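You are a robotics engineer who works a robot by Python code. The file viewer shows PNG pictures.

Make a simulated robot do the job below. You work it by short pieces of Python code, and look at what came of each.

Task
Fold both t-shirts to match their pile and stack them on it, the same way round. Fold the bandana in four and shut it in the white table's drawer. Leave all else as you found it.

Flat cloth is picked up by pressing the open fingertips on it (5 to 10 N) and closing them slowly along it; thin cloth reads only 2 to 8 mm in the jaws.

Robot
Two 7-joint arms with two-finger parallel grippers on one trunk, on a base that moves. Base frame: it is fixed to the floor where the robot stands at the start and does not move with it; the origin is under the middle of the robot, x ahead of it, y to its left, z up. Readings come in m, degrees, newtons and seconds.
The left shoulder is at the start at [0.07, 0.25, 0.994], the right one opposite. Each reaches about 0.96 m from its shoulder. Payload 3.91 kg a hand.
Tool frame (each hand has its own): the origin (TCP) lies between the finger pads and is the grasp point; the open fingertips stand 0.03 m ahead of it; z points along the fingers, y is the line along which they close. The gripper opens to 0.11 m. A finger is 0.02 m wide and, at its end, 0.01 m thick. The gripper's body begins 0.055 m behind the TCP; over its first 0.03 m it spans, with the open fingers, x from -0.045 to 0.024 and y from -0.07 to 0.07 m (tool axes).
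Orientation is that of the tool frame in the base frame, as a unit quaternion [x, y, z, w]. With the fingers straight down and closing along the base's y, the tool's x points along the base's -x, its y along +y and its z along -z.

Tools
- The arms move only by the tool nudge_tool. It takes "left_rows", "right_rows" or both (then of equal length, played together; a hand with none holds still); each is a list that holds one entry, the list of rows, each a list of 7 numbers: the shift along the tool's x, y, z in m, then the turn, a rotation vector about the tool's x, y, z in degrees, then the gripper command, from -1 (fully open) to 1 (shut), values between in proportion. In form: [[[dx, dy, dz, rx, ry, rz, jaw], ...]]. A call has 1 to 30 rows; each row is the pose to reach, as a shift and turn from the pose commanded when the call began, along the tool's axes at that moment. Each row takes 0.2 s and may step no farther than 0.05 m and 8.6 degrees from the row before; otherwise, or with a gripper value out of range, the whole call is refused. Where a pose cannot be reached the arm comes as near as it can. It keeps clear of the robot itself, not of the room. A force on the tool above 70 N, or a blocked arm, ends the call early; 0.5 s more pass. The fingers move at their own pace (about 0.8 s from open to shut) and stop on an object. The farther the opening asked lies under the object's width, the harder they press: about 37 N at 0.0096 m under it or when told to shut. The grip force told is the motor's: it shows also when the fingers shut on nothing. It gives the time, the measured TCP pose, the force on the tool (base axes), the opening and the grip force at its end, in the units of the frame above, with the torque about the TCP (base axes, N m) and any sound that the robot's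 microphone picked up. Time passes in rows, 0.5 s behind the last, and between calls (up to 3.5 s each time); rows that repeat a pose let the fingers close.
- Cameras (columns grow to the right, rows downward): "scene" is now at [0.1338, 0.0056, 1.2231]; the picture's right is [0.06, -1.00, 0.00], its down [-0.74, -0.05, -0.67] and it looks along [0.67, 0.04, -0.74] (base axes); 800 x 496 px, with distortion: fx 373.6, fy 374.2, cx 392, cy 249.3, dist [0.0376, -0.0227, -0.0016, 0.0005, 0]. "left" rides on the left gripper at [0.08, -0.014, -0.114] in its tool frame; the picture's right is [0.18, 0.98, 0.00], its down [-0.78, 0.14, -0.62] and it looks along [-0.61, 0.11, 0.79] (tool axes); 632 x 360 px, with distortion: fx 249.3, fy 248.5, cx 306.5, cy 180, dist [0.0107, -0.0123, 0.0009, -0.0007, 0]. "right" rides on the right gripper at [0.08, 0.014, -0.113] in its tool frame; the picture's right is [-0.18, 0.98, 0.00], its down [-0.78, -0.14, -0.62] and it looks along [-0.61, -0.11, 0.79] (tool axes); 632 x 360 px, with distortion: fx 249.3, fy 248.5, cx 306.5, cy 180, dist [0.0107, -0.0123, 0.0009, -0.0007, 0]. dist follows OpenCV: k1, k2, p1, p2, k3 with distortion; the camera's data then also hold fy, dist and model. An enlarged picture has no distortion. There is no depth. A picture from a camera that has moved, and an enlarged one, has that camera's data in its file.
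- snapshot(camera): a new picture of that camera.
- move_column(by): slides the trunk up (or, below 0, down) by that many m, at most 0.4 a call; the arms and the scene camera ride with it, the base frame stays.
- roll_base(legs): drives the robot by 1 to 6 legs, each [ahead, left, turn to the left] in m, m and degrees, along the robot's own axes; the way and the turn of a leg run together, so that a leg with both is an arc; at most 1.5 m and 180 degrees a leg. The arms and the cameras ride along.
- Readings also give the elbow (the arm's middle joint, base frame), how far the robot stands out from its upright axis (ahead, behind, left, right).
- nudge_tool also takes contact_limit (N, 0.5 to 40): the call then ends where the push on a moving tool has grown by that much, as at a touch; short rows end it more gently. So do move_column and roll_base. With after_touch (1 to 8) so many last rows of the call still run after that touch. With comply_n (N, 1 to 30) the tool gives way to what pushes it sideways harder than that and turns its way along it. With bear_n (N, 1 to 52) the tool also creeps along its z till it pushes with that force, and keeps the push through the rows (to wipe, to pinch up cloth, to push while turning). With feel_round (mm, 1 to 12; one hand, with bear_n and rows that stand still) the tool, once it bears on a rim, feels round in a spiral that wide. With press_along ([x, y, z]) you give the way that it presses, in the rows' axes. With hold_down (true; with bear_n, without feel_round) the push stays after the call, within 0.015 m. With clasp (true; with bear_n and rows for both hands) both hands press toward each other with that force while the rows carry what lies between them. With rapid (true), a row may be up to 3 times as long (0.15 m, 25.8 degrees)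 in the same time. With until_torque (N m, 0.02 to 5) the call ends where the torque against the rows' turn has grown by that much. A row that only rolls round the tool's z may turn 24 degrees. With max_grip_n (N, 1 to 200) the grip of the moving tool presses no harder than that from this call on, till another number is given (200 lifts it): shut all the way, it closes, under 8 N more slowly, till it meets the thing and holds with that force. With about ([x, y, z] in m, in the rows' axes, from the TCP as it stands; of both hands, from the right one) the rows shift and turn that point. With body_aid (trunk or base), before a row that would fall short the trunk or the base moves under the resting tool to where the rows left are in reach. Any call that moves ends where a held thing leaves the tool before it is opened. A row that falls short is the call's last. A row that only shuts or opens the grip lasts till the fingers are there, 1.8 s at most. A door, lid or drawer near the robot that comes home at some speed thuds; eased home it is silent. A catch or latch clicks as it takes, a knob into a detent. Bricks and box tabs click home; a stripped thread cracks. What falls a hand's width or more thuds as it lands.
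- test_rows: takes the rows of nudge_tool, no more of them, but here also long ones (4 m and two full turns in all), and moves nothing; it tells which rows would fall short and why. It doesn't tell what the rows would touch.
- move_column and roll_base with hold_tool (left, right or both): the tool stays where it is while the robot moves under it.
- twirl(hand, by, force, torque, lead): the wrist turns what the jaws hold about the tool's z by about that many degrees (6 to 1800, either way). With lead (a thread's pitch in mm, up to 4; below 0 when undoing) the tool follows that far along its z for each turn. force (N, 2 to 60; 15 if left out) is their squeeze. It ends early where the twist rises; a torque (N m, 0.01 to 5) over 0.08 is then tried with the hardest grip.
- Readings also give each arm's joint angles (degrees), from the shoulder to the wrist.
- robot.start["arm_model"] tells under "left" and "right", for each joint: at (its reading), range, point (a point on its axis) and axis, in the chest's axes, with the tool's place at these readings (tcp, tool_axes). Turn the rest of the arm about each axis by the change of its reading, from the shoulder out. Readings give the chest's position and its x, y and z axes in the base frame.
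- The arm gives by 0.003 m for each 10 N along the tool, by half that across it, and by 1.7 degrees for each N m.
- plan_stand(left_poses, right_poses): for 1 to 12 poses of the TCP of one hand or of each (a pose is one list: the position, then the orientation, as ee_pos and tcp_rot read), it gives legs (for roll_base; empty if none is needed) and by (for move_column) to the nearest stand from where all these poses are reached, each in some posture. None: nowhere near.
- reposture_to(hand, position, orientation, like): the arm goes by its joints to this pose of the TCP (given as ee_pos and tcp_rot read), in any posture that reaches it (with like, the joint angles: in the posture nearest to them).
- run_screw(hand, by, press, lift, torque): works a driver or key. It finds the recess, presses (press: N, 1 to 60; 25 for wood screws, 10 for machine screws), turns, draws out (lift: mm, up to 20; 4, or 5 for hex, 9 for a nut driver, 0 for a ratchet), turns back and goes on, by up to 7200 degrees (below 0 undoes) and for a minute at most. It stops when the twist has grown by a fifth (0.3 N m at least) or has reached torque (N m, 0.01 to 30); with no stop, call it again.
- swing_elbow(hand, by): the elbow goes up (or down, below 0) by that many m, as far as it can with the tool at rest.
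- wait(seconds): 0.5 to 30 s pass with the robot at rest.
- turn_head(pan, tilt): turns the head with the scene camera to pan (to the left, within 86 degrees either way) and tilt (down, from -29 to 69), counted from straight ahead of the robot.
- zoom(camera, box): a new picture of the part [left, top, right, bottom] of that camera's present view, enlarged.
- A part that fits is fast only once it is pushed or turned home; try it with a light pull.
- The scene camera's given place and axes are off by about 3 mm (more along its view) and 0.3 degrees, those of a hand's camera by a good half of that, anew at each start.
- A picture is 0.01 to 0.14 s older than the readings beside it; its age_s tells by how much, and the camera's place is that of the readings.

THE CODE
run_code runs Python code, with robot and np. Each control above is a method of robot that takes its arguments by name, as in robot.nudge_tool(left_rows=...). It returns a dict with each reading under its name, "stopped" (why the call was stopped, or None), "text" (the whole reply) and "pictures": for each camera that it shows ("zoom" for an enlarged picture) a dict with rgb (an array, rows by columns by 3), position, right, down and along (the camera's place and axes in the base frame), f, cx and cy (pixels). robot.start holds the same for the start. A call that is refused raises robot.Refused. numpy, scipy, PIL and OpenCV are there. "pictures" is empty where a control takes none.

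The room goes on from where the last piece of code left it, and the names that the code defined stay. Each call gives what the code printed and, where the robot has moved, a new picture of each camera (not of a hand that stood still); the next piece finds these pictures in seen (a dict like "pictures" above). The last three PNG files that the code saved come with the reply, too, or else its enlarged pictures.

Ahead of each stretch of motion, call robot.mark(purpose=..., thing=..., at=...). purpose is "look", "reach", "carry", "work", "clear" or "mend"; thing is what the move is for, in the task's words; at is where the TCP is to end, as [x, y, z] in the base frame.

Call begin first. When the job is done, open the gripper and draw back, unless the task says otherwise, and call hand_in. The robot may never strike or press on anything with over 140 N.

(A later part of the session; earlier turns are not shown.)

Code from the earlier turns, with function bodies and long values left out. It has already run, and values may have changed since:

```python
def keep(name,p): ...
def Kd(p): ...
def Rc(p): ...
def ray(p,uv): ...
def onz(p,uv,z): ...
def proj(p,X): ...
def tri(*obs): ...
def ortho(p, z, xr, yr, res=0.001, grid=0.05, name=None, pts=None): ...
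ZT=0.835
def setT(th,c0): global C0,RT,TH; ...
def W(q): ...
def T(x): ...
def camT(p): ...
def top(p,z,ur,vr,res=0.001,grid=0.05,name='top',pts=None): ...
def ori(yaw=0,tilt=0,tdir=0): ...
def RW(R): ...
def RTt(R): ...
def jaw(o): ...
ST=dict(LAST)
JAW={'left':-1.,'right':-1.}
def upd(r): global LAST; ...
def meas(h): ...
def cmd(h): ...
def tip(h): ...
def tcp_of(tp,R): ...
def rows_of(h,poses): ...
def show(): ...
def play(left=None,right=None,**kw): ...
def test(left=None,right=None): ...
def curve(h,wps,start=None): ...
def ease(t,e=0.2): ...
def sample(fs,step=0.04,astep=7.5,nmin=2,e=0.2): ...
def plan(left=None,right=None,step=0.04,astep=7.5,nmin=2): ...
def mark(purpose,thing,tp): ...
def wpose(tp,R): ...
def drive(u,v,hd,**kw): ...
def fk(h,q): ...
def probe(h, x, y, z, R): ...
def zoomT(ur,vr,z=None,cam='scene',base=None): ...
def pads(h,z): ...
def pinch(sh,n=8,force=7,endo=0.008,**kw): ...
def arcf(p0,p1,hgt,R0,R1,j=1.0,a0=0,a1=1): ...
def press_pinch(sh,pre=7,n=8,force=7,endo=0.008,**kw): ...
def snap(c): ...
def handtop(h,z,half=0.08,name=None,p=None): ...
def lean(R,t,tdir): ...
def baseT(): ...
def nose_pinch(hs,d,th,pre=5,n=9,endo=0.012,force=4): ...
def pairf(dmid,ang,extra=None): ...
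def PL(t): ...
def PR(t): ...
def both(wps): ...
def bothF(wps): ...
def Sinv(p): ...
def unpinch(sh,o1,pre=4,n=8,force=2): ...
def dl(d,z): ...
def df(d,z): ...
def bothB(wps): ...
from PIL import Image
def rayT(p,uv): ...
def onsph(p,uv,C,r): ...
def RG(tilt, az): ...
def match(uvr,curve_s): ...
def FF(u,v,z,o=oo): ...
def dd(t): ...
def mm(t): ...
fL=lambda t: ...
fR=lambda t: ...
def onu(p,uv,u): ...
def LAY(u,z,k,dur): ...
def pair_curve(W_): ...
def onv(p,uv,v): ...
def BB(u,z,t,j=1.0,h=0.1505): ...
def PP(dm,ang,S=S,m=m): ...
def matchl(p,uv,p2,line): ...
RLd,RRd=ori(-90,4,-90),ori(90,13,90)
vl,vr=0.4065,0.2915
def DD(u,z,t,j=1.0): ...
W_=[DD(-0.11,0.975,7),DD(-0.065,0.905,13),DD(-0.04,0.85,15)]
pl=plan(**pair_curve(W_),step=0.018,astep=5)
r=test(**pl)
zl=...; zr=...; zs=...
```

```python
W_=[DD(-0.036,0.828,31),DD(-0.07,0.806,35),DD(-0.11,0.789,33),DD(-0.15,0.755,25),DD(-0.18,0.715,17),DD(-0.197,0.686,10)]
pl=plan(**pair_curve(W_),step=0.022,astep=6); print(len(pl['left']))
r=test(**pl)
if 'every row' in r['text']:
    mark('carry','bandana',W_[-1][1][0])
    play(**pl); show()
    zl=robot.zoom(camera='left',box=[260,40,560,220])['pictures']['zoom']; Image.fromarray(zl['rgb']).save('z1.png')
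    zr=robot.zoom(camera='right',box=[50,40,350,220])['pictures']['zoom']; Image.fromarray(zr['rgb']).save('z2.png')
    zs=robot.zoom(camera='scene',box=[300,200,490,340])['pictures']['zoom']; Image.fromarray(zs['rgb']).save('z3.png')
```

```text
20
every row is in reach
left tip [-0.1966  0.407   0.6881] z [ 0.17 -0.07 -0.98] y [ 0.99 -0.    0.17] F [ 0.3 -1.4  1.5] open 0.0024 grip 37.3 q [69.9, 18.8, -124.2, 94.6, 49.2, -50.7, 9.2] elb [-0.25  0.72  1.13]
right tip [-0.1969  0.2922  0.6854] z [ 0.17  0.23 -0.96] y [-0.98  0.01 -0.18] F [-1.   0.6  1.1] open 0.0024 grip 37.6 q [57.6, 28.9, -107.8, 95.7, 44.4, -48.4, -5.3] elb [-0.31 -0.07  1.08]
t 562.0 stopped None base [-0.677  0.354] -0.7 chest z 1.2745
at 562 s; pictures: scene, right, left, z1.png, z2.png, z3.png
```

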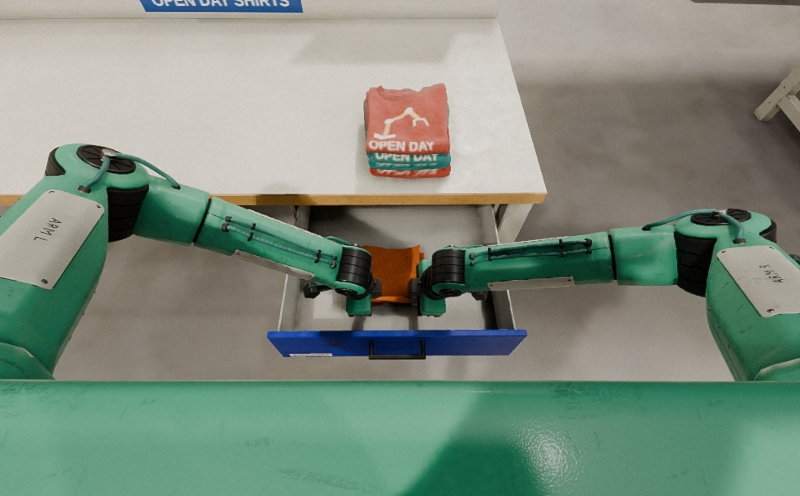

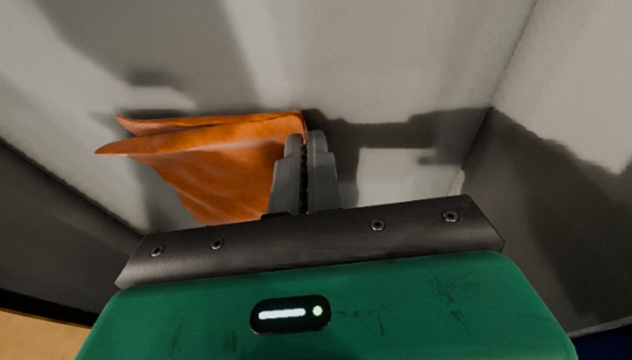

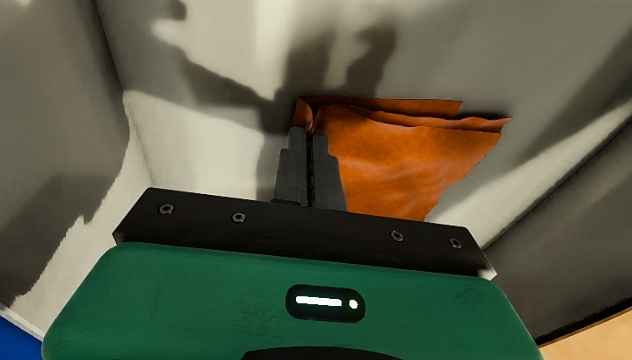

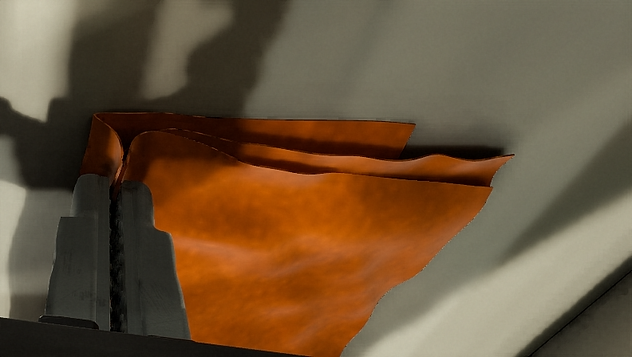

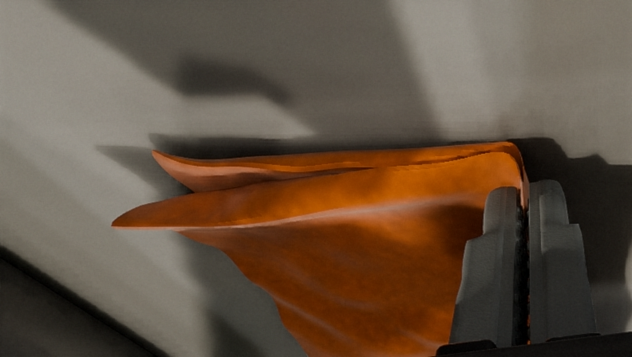

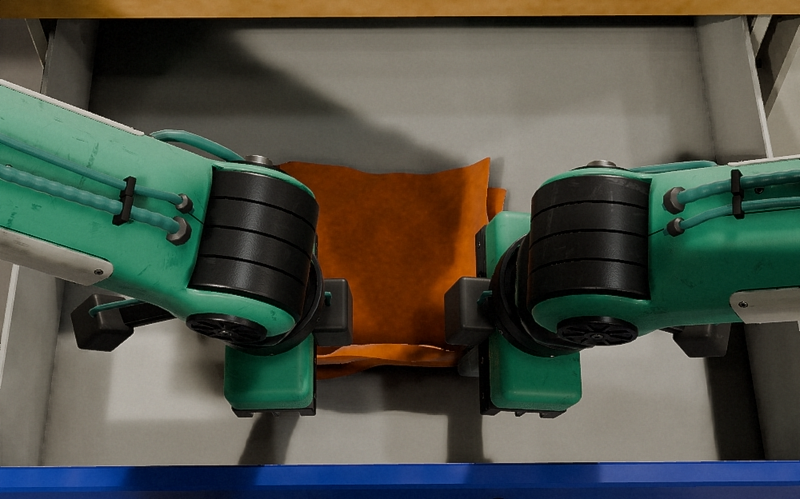

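```python
JAW['left']=jaw(0.006); JAW['right']=jaw(0.006)
W_=[DD(-0.197,0.688,10,jaw(0.03)),DD(-0.199,0.694,9,jaw(0.06)),DD(-0.205,0.71,6,jaw(0.065)),DD(-0.205,0.74,4,jaw(0.065))]
pl=plan(**pair_curve(W_),step=0.008,astep=4); print(len(pl['left']))
hold={h:[(cmd(h)[0],cmd(h)[1],jaw(0.018))] for h in pl}
pl={h:hold[h]+[(p,R,min(j,jaw(0.02))) for p,R,j in pl[h]] for h in pl}
print([round(x[2],2) for x in pl['left']])
mark('clear','bandana',W_[-1][1][0])
play(**pl); show()
zl=robot.zoom(camera='left',box=[200,20,500,200])['pictures']['zoom']; Image.fromarray(zl['rgb']).save('z1.png')
zr=robot.zoom(camera='right',box=[110,20,410,200])['pictures']['zoom']; Image.fromarray(zr['rgb']).save('z2.png')
zs=robot.zoom(camera='scene',box=[300,200,490,340])['pictures']['zoom']; Image.fromarray(zs['rgb']).save('z3.png')
```

```text
9
[0.67, 0.55, -0.05, -0.13, -0.17, -0.18, -0.18, -0.18, -0.18, -0.18]
left tip [-0.2055  0.4058  0.7403] z [ 0.07 -0.07 -1.  ] y [1.   0.   0.07] F [-0.2 -0.6  0.1] open 0.0649 grip 0.1 q [75.6, 20.5, -122.6, 99.8, 61.2, -53.2, 3.9] elb [-0.24  0.73  1.17]
right tip [-0.2047  0.2908  0.7396] z [ 0.07  0.23 -0.97] y [-1.   -0.   -0.07] F [-0.7 -0.5  0. ] open 0.0653 grip 0.0 q [62.8, 31.0, -106.4, 101.3, 56.4, -53.4, -9.6] elb [-0.3  -0.09  1.11]
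t 569.2 stopped None base [-0.677  0.354] -0.7 chest z 1.2752
at 569 s; pictures: scene, right, left, z1.png, z2.png, z3.png
```

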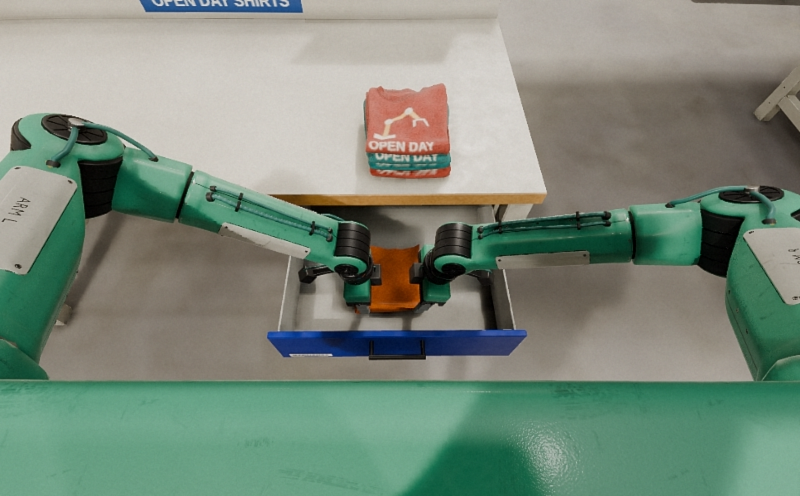

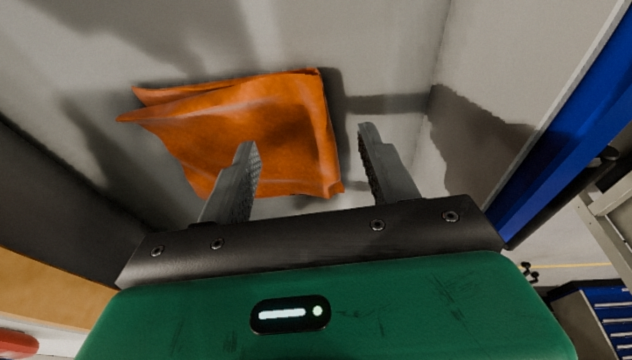

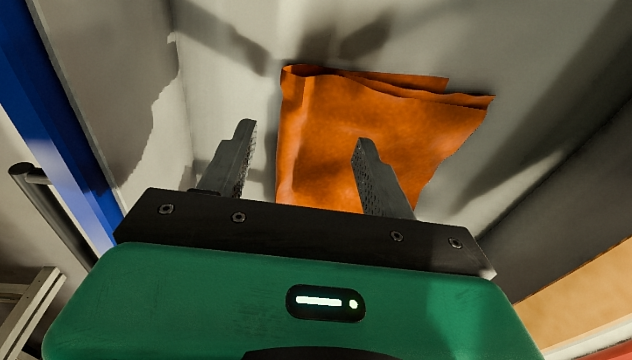

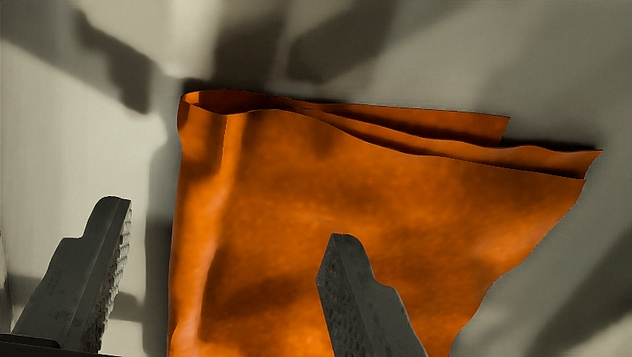

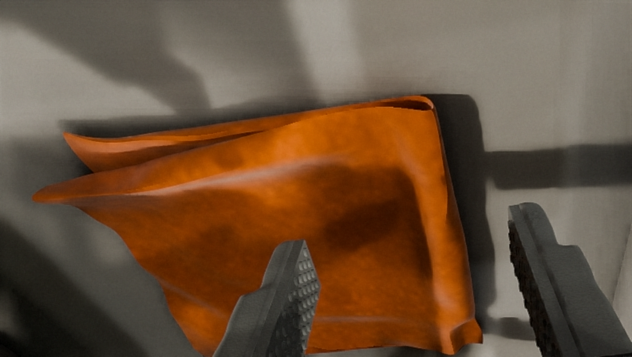

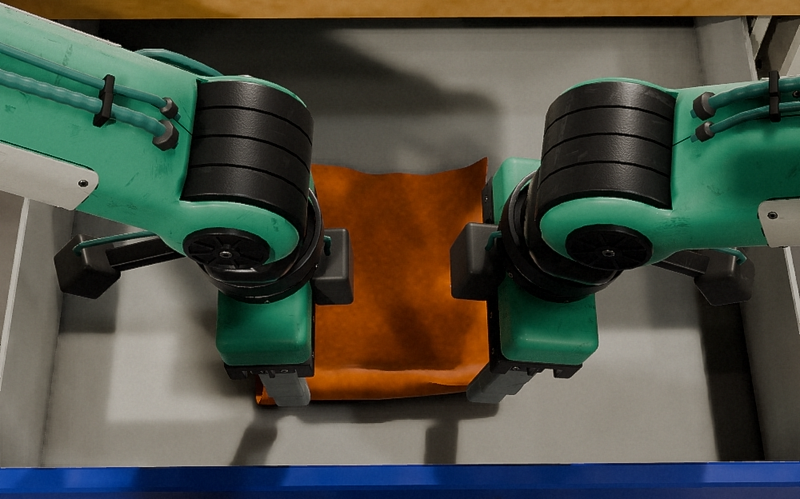

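```python
RH=ori(90,52,0); ap=RH.apply([0,0,1]); bar=np.array([-0.350,0.342,0.7712])
pre=bar-0.03*ap
W_=[(([-0.21,0.412,0.81],RLd,None),([-0.21,0.288,0.81],ori(90,10,90),jaw(0.06))),
    (([-0.24,0.47,0.90],ori(-90),None),([-0.275,0.29,0.865],lean(ori(90,5,90),18,0),jaw(0.045))),
    (([-0.27,0.57,0.96],ori(-90),None),([-0.365,0.32,0.84],ori(90,42,0),jaw(0.03))),
    (([-0.28,0.63,0.98],ori(-90),None),(pre,RH,jaw(0.028)))]
W_=[tuple((p,R,(j if j is not None else JAW['left'])) for p,R,j in w) for w in W_]
pl=plan(**pair_curve(W_),step=0.03,astep=7); print(len(pl['left']))
r=test(**pl)
if 'every row' in r['text']:
    mark('reach','drawer',pre)
    play(**pl); show()
    zb=zoomT((-0.29,0.0),(0.2,0.5),z=0.67); Image.fromarray(zb['rgb']).save('z1.png')
    top(zb,0.673,(-0.28,0.0),(0.21,0.49),res=0.0005,grid=0.02,name='top')
    zr=robot.zoom(camera='right',box=[190,50,430,200])['pictures']['zoom']; Image.fromarray(zr['rgb']).save('z2.png')
```

```text
17
every row is in reach
left tip [-0.2799  0.6317  0.9789] z [ 0. -0. -1.] y [1. 0. 0.] F [ 0.1 -0.6  0.1] open 0.0649 grip 0.0 q [106.5, 64.1, -123.4, 135.2, 81.5, -71.7, -19.2] elb [-0.42  0.96  1.32]
right tip [-0.3727  0.3419  0.7899] z [ 0.78 -0.   -0.62] y [-0.62 -0.01 -0.78] F [-0.5  1.  -1. ] open 0.0275 grip 0.0 q [50.3, 7.1, -130.4, 119.3, -6.2, -114.4, 36.9] elb [-0.31  0.07  1.01]
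t 573.8 stopped None base [-0.677  0.354] -0.6 chest z 1.2742
at 574 s; pictures: scene, right, left, z1.png, top.png, z2.png
```

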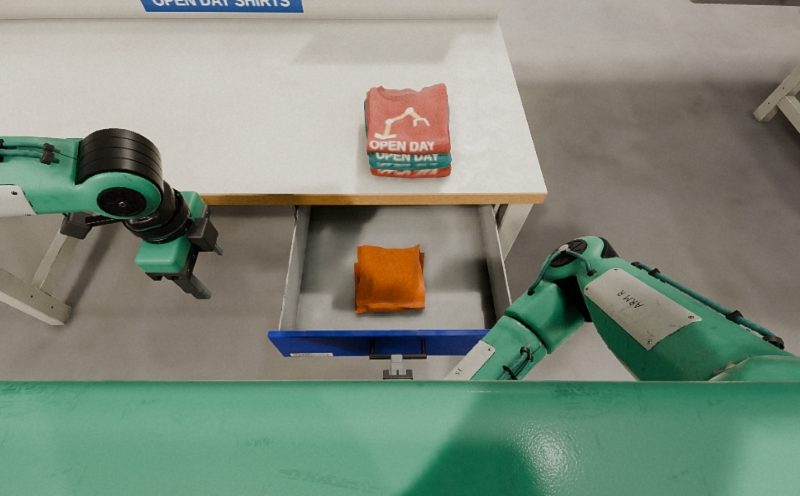

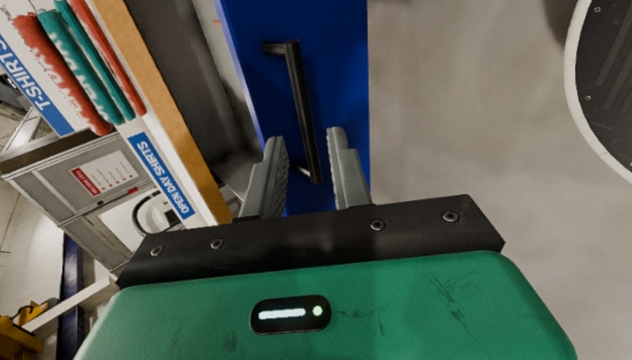

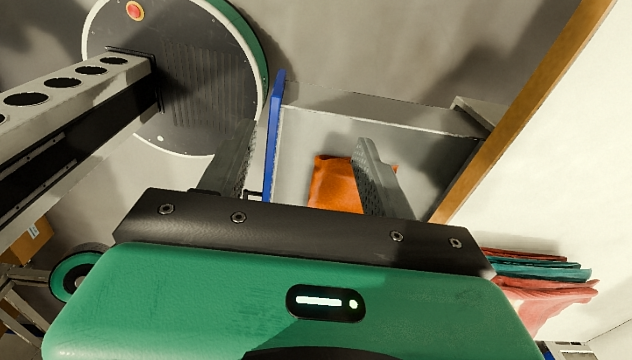

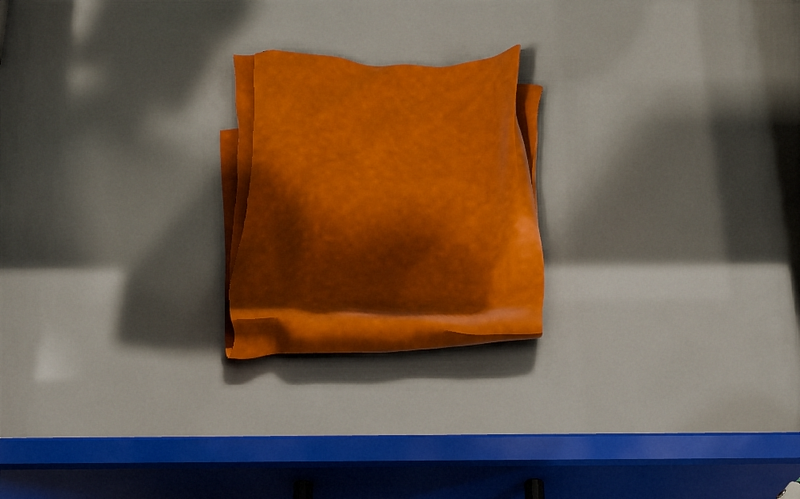

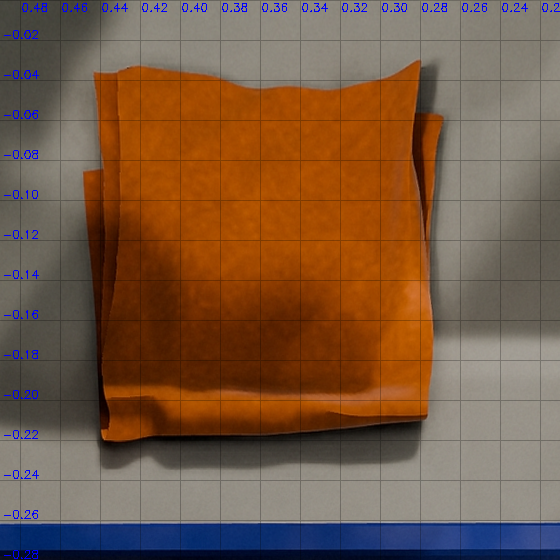

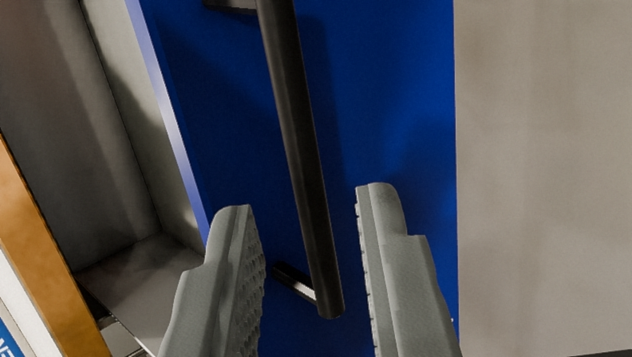

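```python
g=bar+0.012*ap
pl=plan(right=[(g,RH,jaw(0.028))],step=0.014)
p,R,j=pl['right'][-1]
pl['right']+=[(p,R,1.0)]
pl2=plan(right=curve('right',[(g+[0.298,0,0],RH,1.0)],start=(g,RH,1.0)),step=0.022)
print(len(pl2['right']))
r=test(right=pl['right']+pl2['right'])
if 'every row' in r['text']:
    mark('reach','drawer',g)
    r=play(**pl); show()
    if not r['stopped'] and 0.005<ST['right_opening']<0.016:
        mark('work','drawer',g+[0.32,0,0])
        r=play(**pl2,comply_n=8); show()
```

```text
17
every row is in reach
left tip [-0.2799  0.6319  0.9789] z [ 0. -0. -1.] y [1. 0. 0.] F [ 0.4 -0.6  0.2] open 0.0649 grip 0.0 q [106.4, 64.1, -123.4, 135.2, 81.5, -71.7, -19.2] elb [-0.42  0.96  1.32]
right tip [-0.3412  0.3426  0.7647] z [ 0.79  0.   -0.61] y [-0.61  0.   -0.79] F [-0.5  1.3 -0.6] open 0.0099 grip 36.9 q [44.5, 13.4, -122.8, 114.2, -14.8, -106.3, 28.4] elb [-0.34  0.03  0.99]
t 575.5 stopped None base [-0.677  0.354] -0.7 chest z 1.2745
left tip [-0.2802  0.6319  0.9791] z [ 0. -0. -1.] y [1. 0. 0.] F [ 0.2 -0.5  0.1] open 0.0649 grip 0.0 q [106.4, 64.2, -123.4, 135.2, 81.5, -71.7, -19.2] elb [-0.42  0.96  1.32]
right tip [-0.0437  0.3421  0.7649] z [ 0.79  0.   -0.61] y [-0.61 -0.   -0.79] F [-4.1  0.3  3.9] open 0.0099 grip 36.9 q [57.6, 15.7, -106.1, 86.4, 0.9, -69.4, 14.8] elb [-0.28  0.01  1.06]
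t 579.3 stopped None base [-0.677  0.354] -0.7 chest z 1.2745
at 579 s; pictures: scene, right
```

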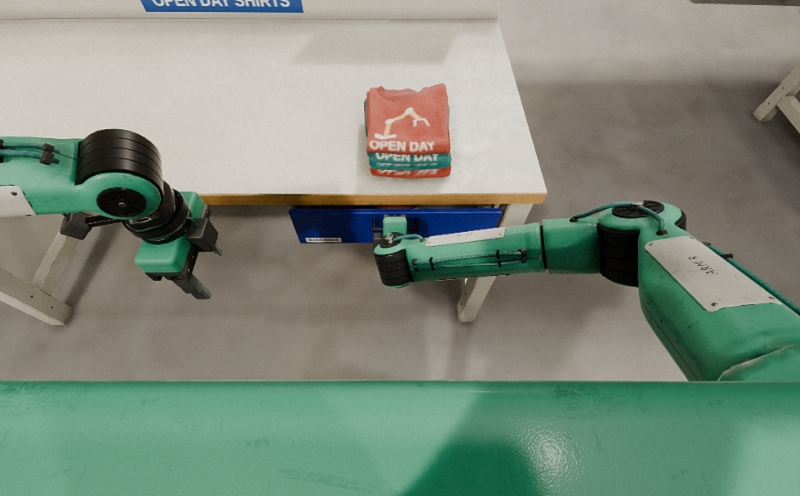

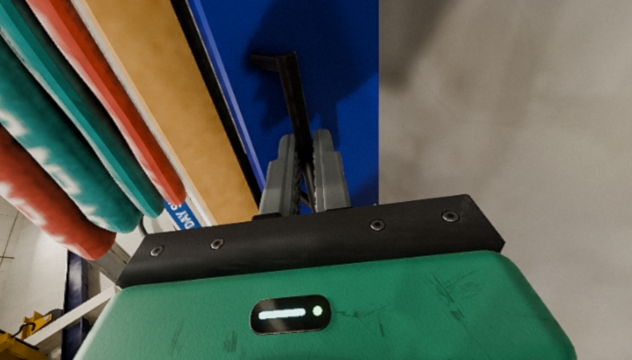

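```python
t0=cmd('right')[0]+cmd('right')[1].apply([0,0,0.03]); Rr=cmd('right')[1]
L=[(tcp_of(t0+[0.004*i,0,0],Rr),Rr,1.0) for i in range(1,9)]
r=play(right=L,contact_limit=8); show(); print(r['text'][-300:])
```

```text
STOPPED stopped in row 8 (right hand): the force on the tool changed by as much as was asked; the commanded pose now lies on the row's line, as far along as the tool got
left tip [-0.28    0.6319  0.979 ] z [ 0. -0. -1.] y [1. 0. 0.] F [-0.4 -0.6  0.2] open 0.0649 grip 0.0 q [106.5, 64.2, -123.4, 135.3, 81.5, -71.7, -19.2] elb [-0.42  0.96  1.32]
right tip [-0.0221  0.342   0.7645] z [ 0.79  0.   -0.61] y [-0.61 -0.   -0.79] F [-3.8  0.9  0.3] open 0.0099 grip 36.7 q [58.0, 15.0, -105.0, 83.1, 1.7, -66.7, 13.4] elb [-0.28  0.02  1.06]
t 581.3 stopped stopped in row 8 (right hand): the force on the tool changed by as much as was asked; the commanded pose now lies on the row's line, as far along as the tool got base [-0.677  0.354] -0.6 chest z 1.2745
.2745]
chest axes: [[0.9828, 0.1849, -0.0029], [-0.1849, 0.9828, -0.0011], [0.0027, 0.0016, 1.0]]
head pan, tilt: [0.1, 58.0]
heard: click
stopped in row 8 (right hand): the force on the tool changed by as much as was asked; the commanded pose now lies on the row's line, as far along as the tool got
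at 581 s; pictures: scene, right
```

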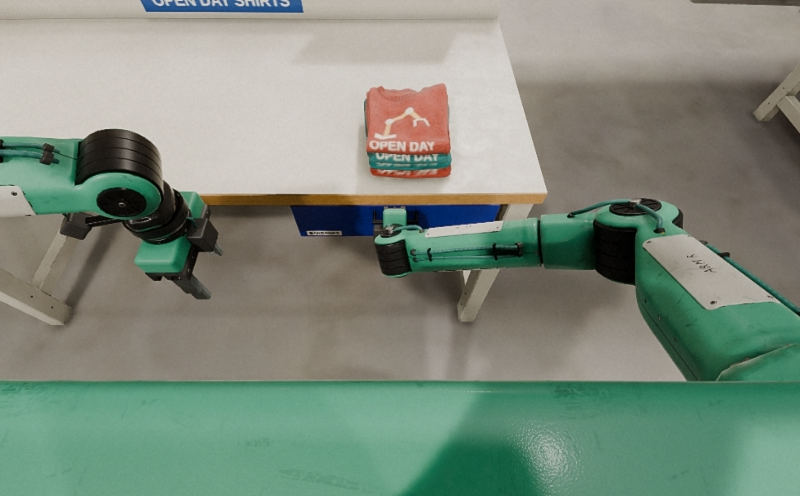

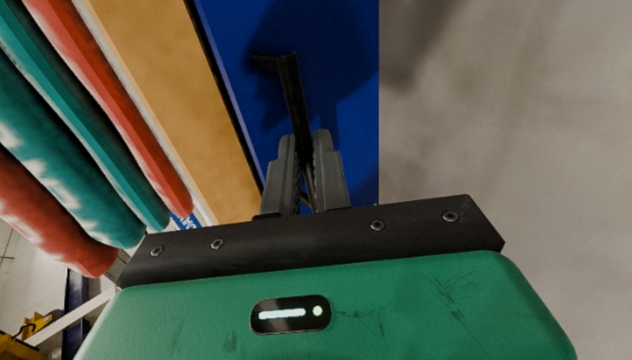

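```python
t0=cmd('right')[0]+cmd('right')[1].apply([0,0,0.03]); Rr=cmd('right')[1]
hold=[(cmd('right')[0],Rr,jaw(0.027))]
JAW['right']=jaw(0.027)
end=np.array([-0.25,0.17,0.95])
pl=plan(right=[(t0-0.035*ap,Rr,jaw(0.027)),(t0-0.09*ap+[0,-0.02,0],ori(90,46,0),jaw(0.05)),(end,ori(90,15,0),jaw(0.07))],step=0.03)
pl['right']=hold+pl['right']
r=test(**pl)
if 'every row' in r['text']:
    mark('clear','drawer',end)
    play(**pl); show()
    z1=zoomT((-0.02,0.33),(0.15,0.48),z=0.90); Image.fromarray(z1['rgb']).save('z1.png')
    z2=robot.zoom(camera='scene',box=[270,170,560,280])['pictures']['zoom']; Image.fromarray(z2['rgb']).save('z2.png')
```

```text
every row is in reach
left tip [-0.28    0.6309  0.979 ] z [ 0. -0. -1.] y [1. 0. 0.] F [ 0.4 -0.6  0.2] open 0.0649 grip 0.1 q [106.4, 64.2, -123.5, 135.2, 81.4, -71.6, -19.2] elb [-0.42  0.96  1.32]
right tip [-0.2505  0.1709  0.9501] z [ 0.25 -0.   -0.97] y [-0.97 -0.   -0.25] F [-0.  -0.2 -0.4] open 0.07 grip 0.1 q [72.9, 51.1, -93.6, 136.1, 55.3, -85.1, -3.3] elb [-0.36 -0.2   1.2 ]
t 585.8 stopped None base [-0.677  0.354] -0.7 chest z 1.2749
at 586 s; pictures: scene, right, z1.png, z2.png
```

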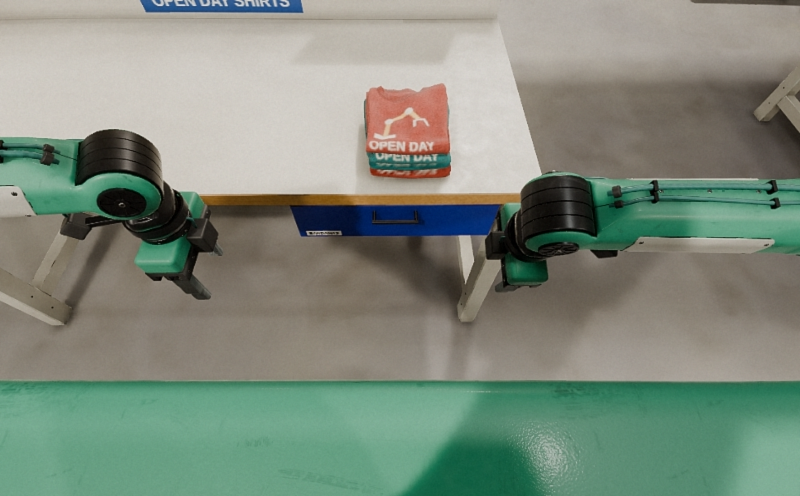

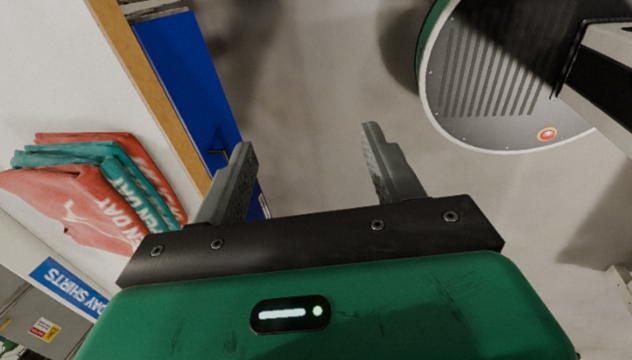

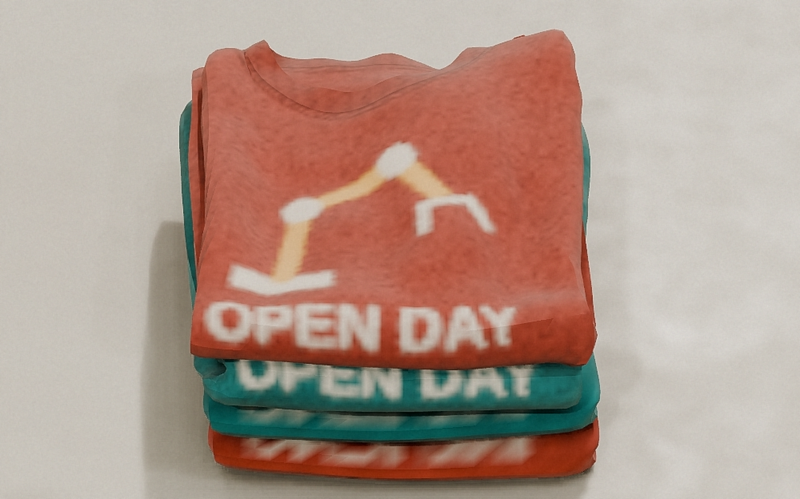

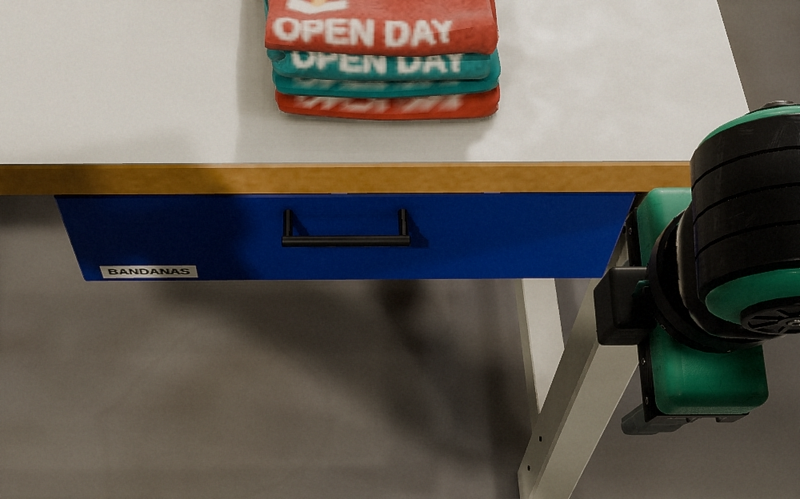

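```python
for uv in[(283,241),(410,241)]: print(onz(camT(z2),uv,0.7725).round(3))
```

```text
[-0.032  0.398  0.773]
[-0.032  0.289  0.772]
at 586 s; pictures: none, as the robot has not moved
```

Request:
hand_in()

```text
Handed in.
```

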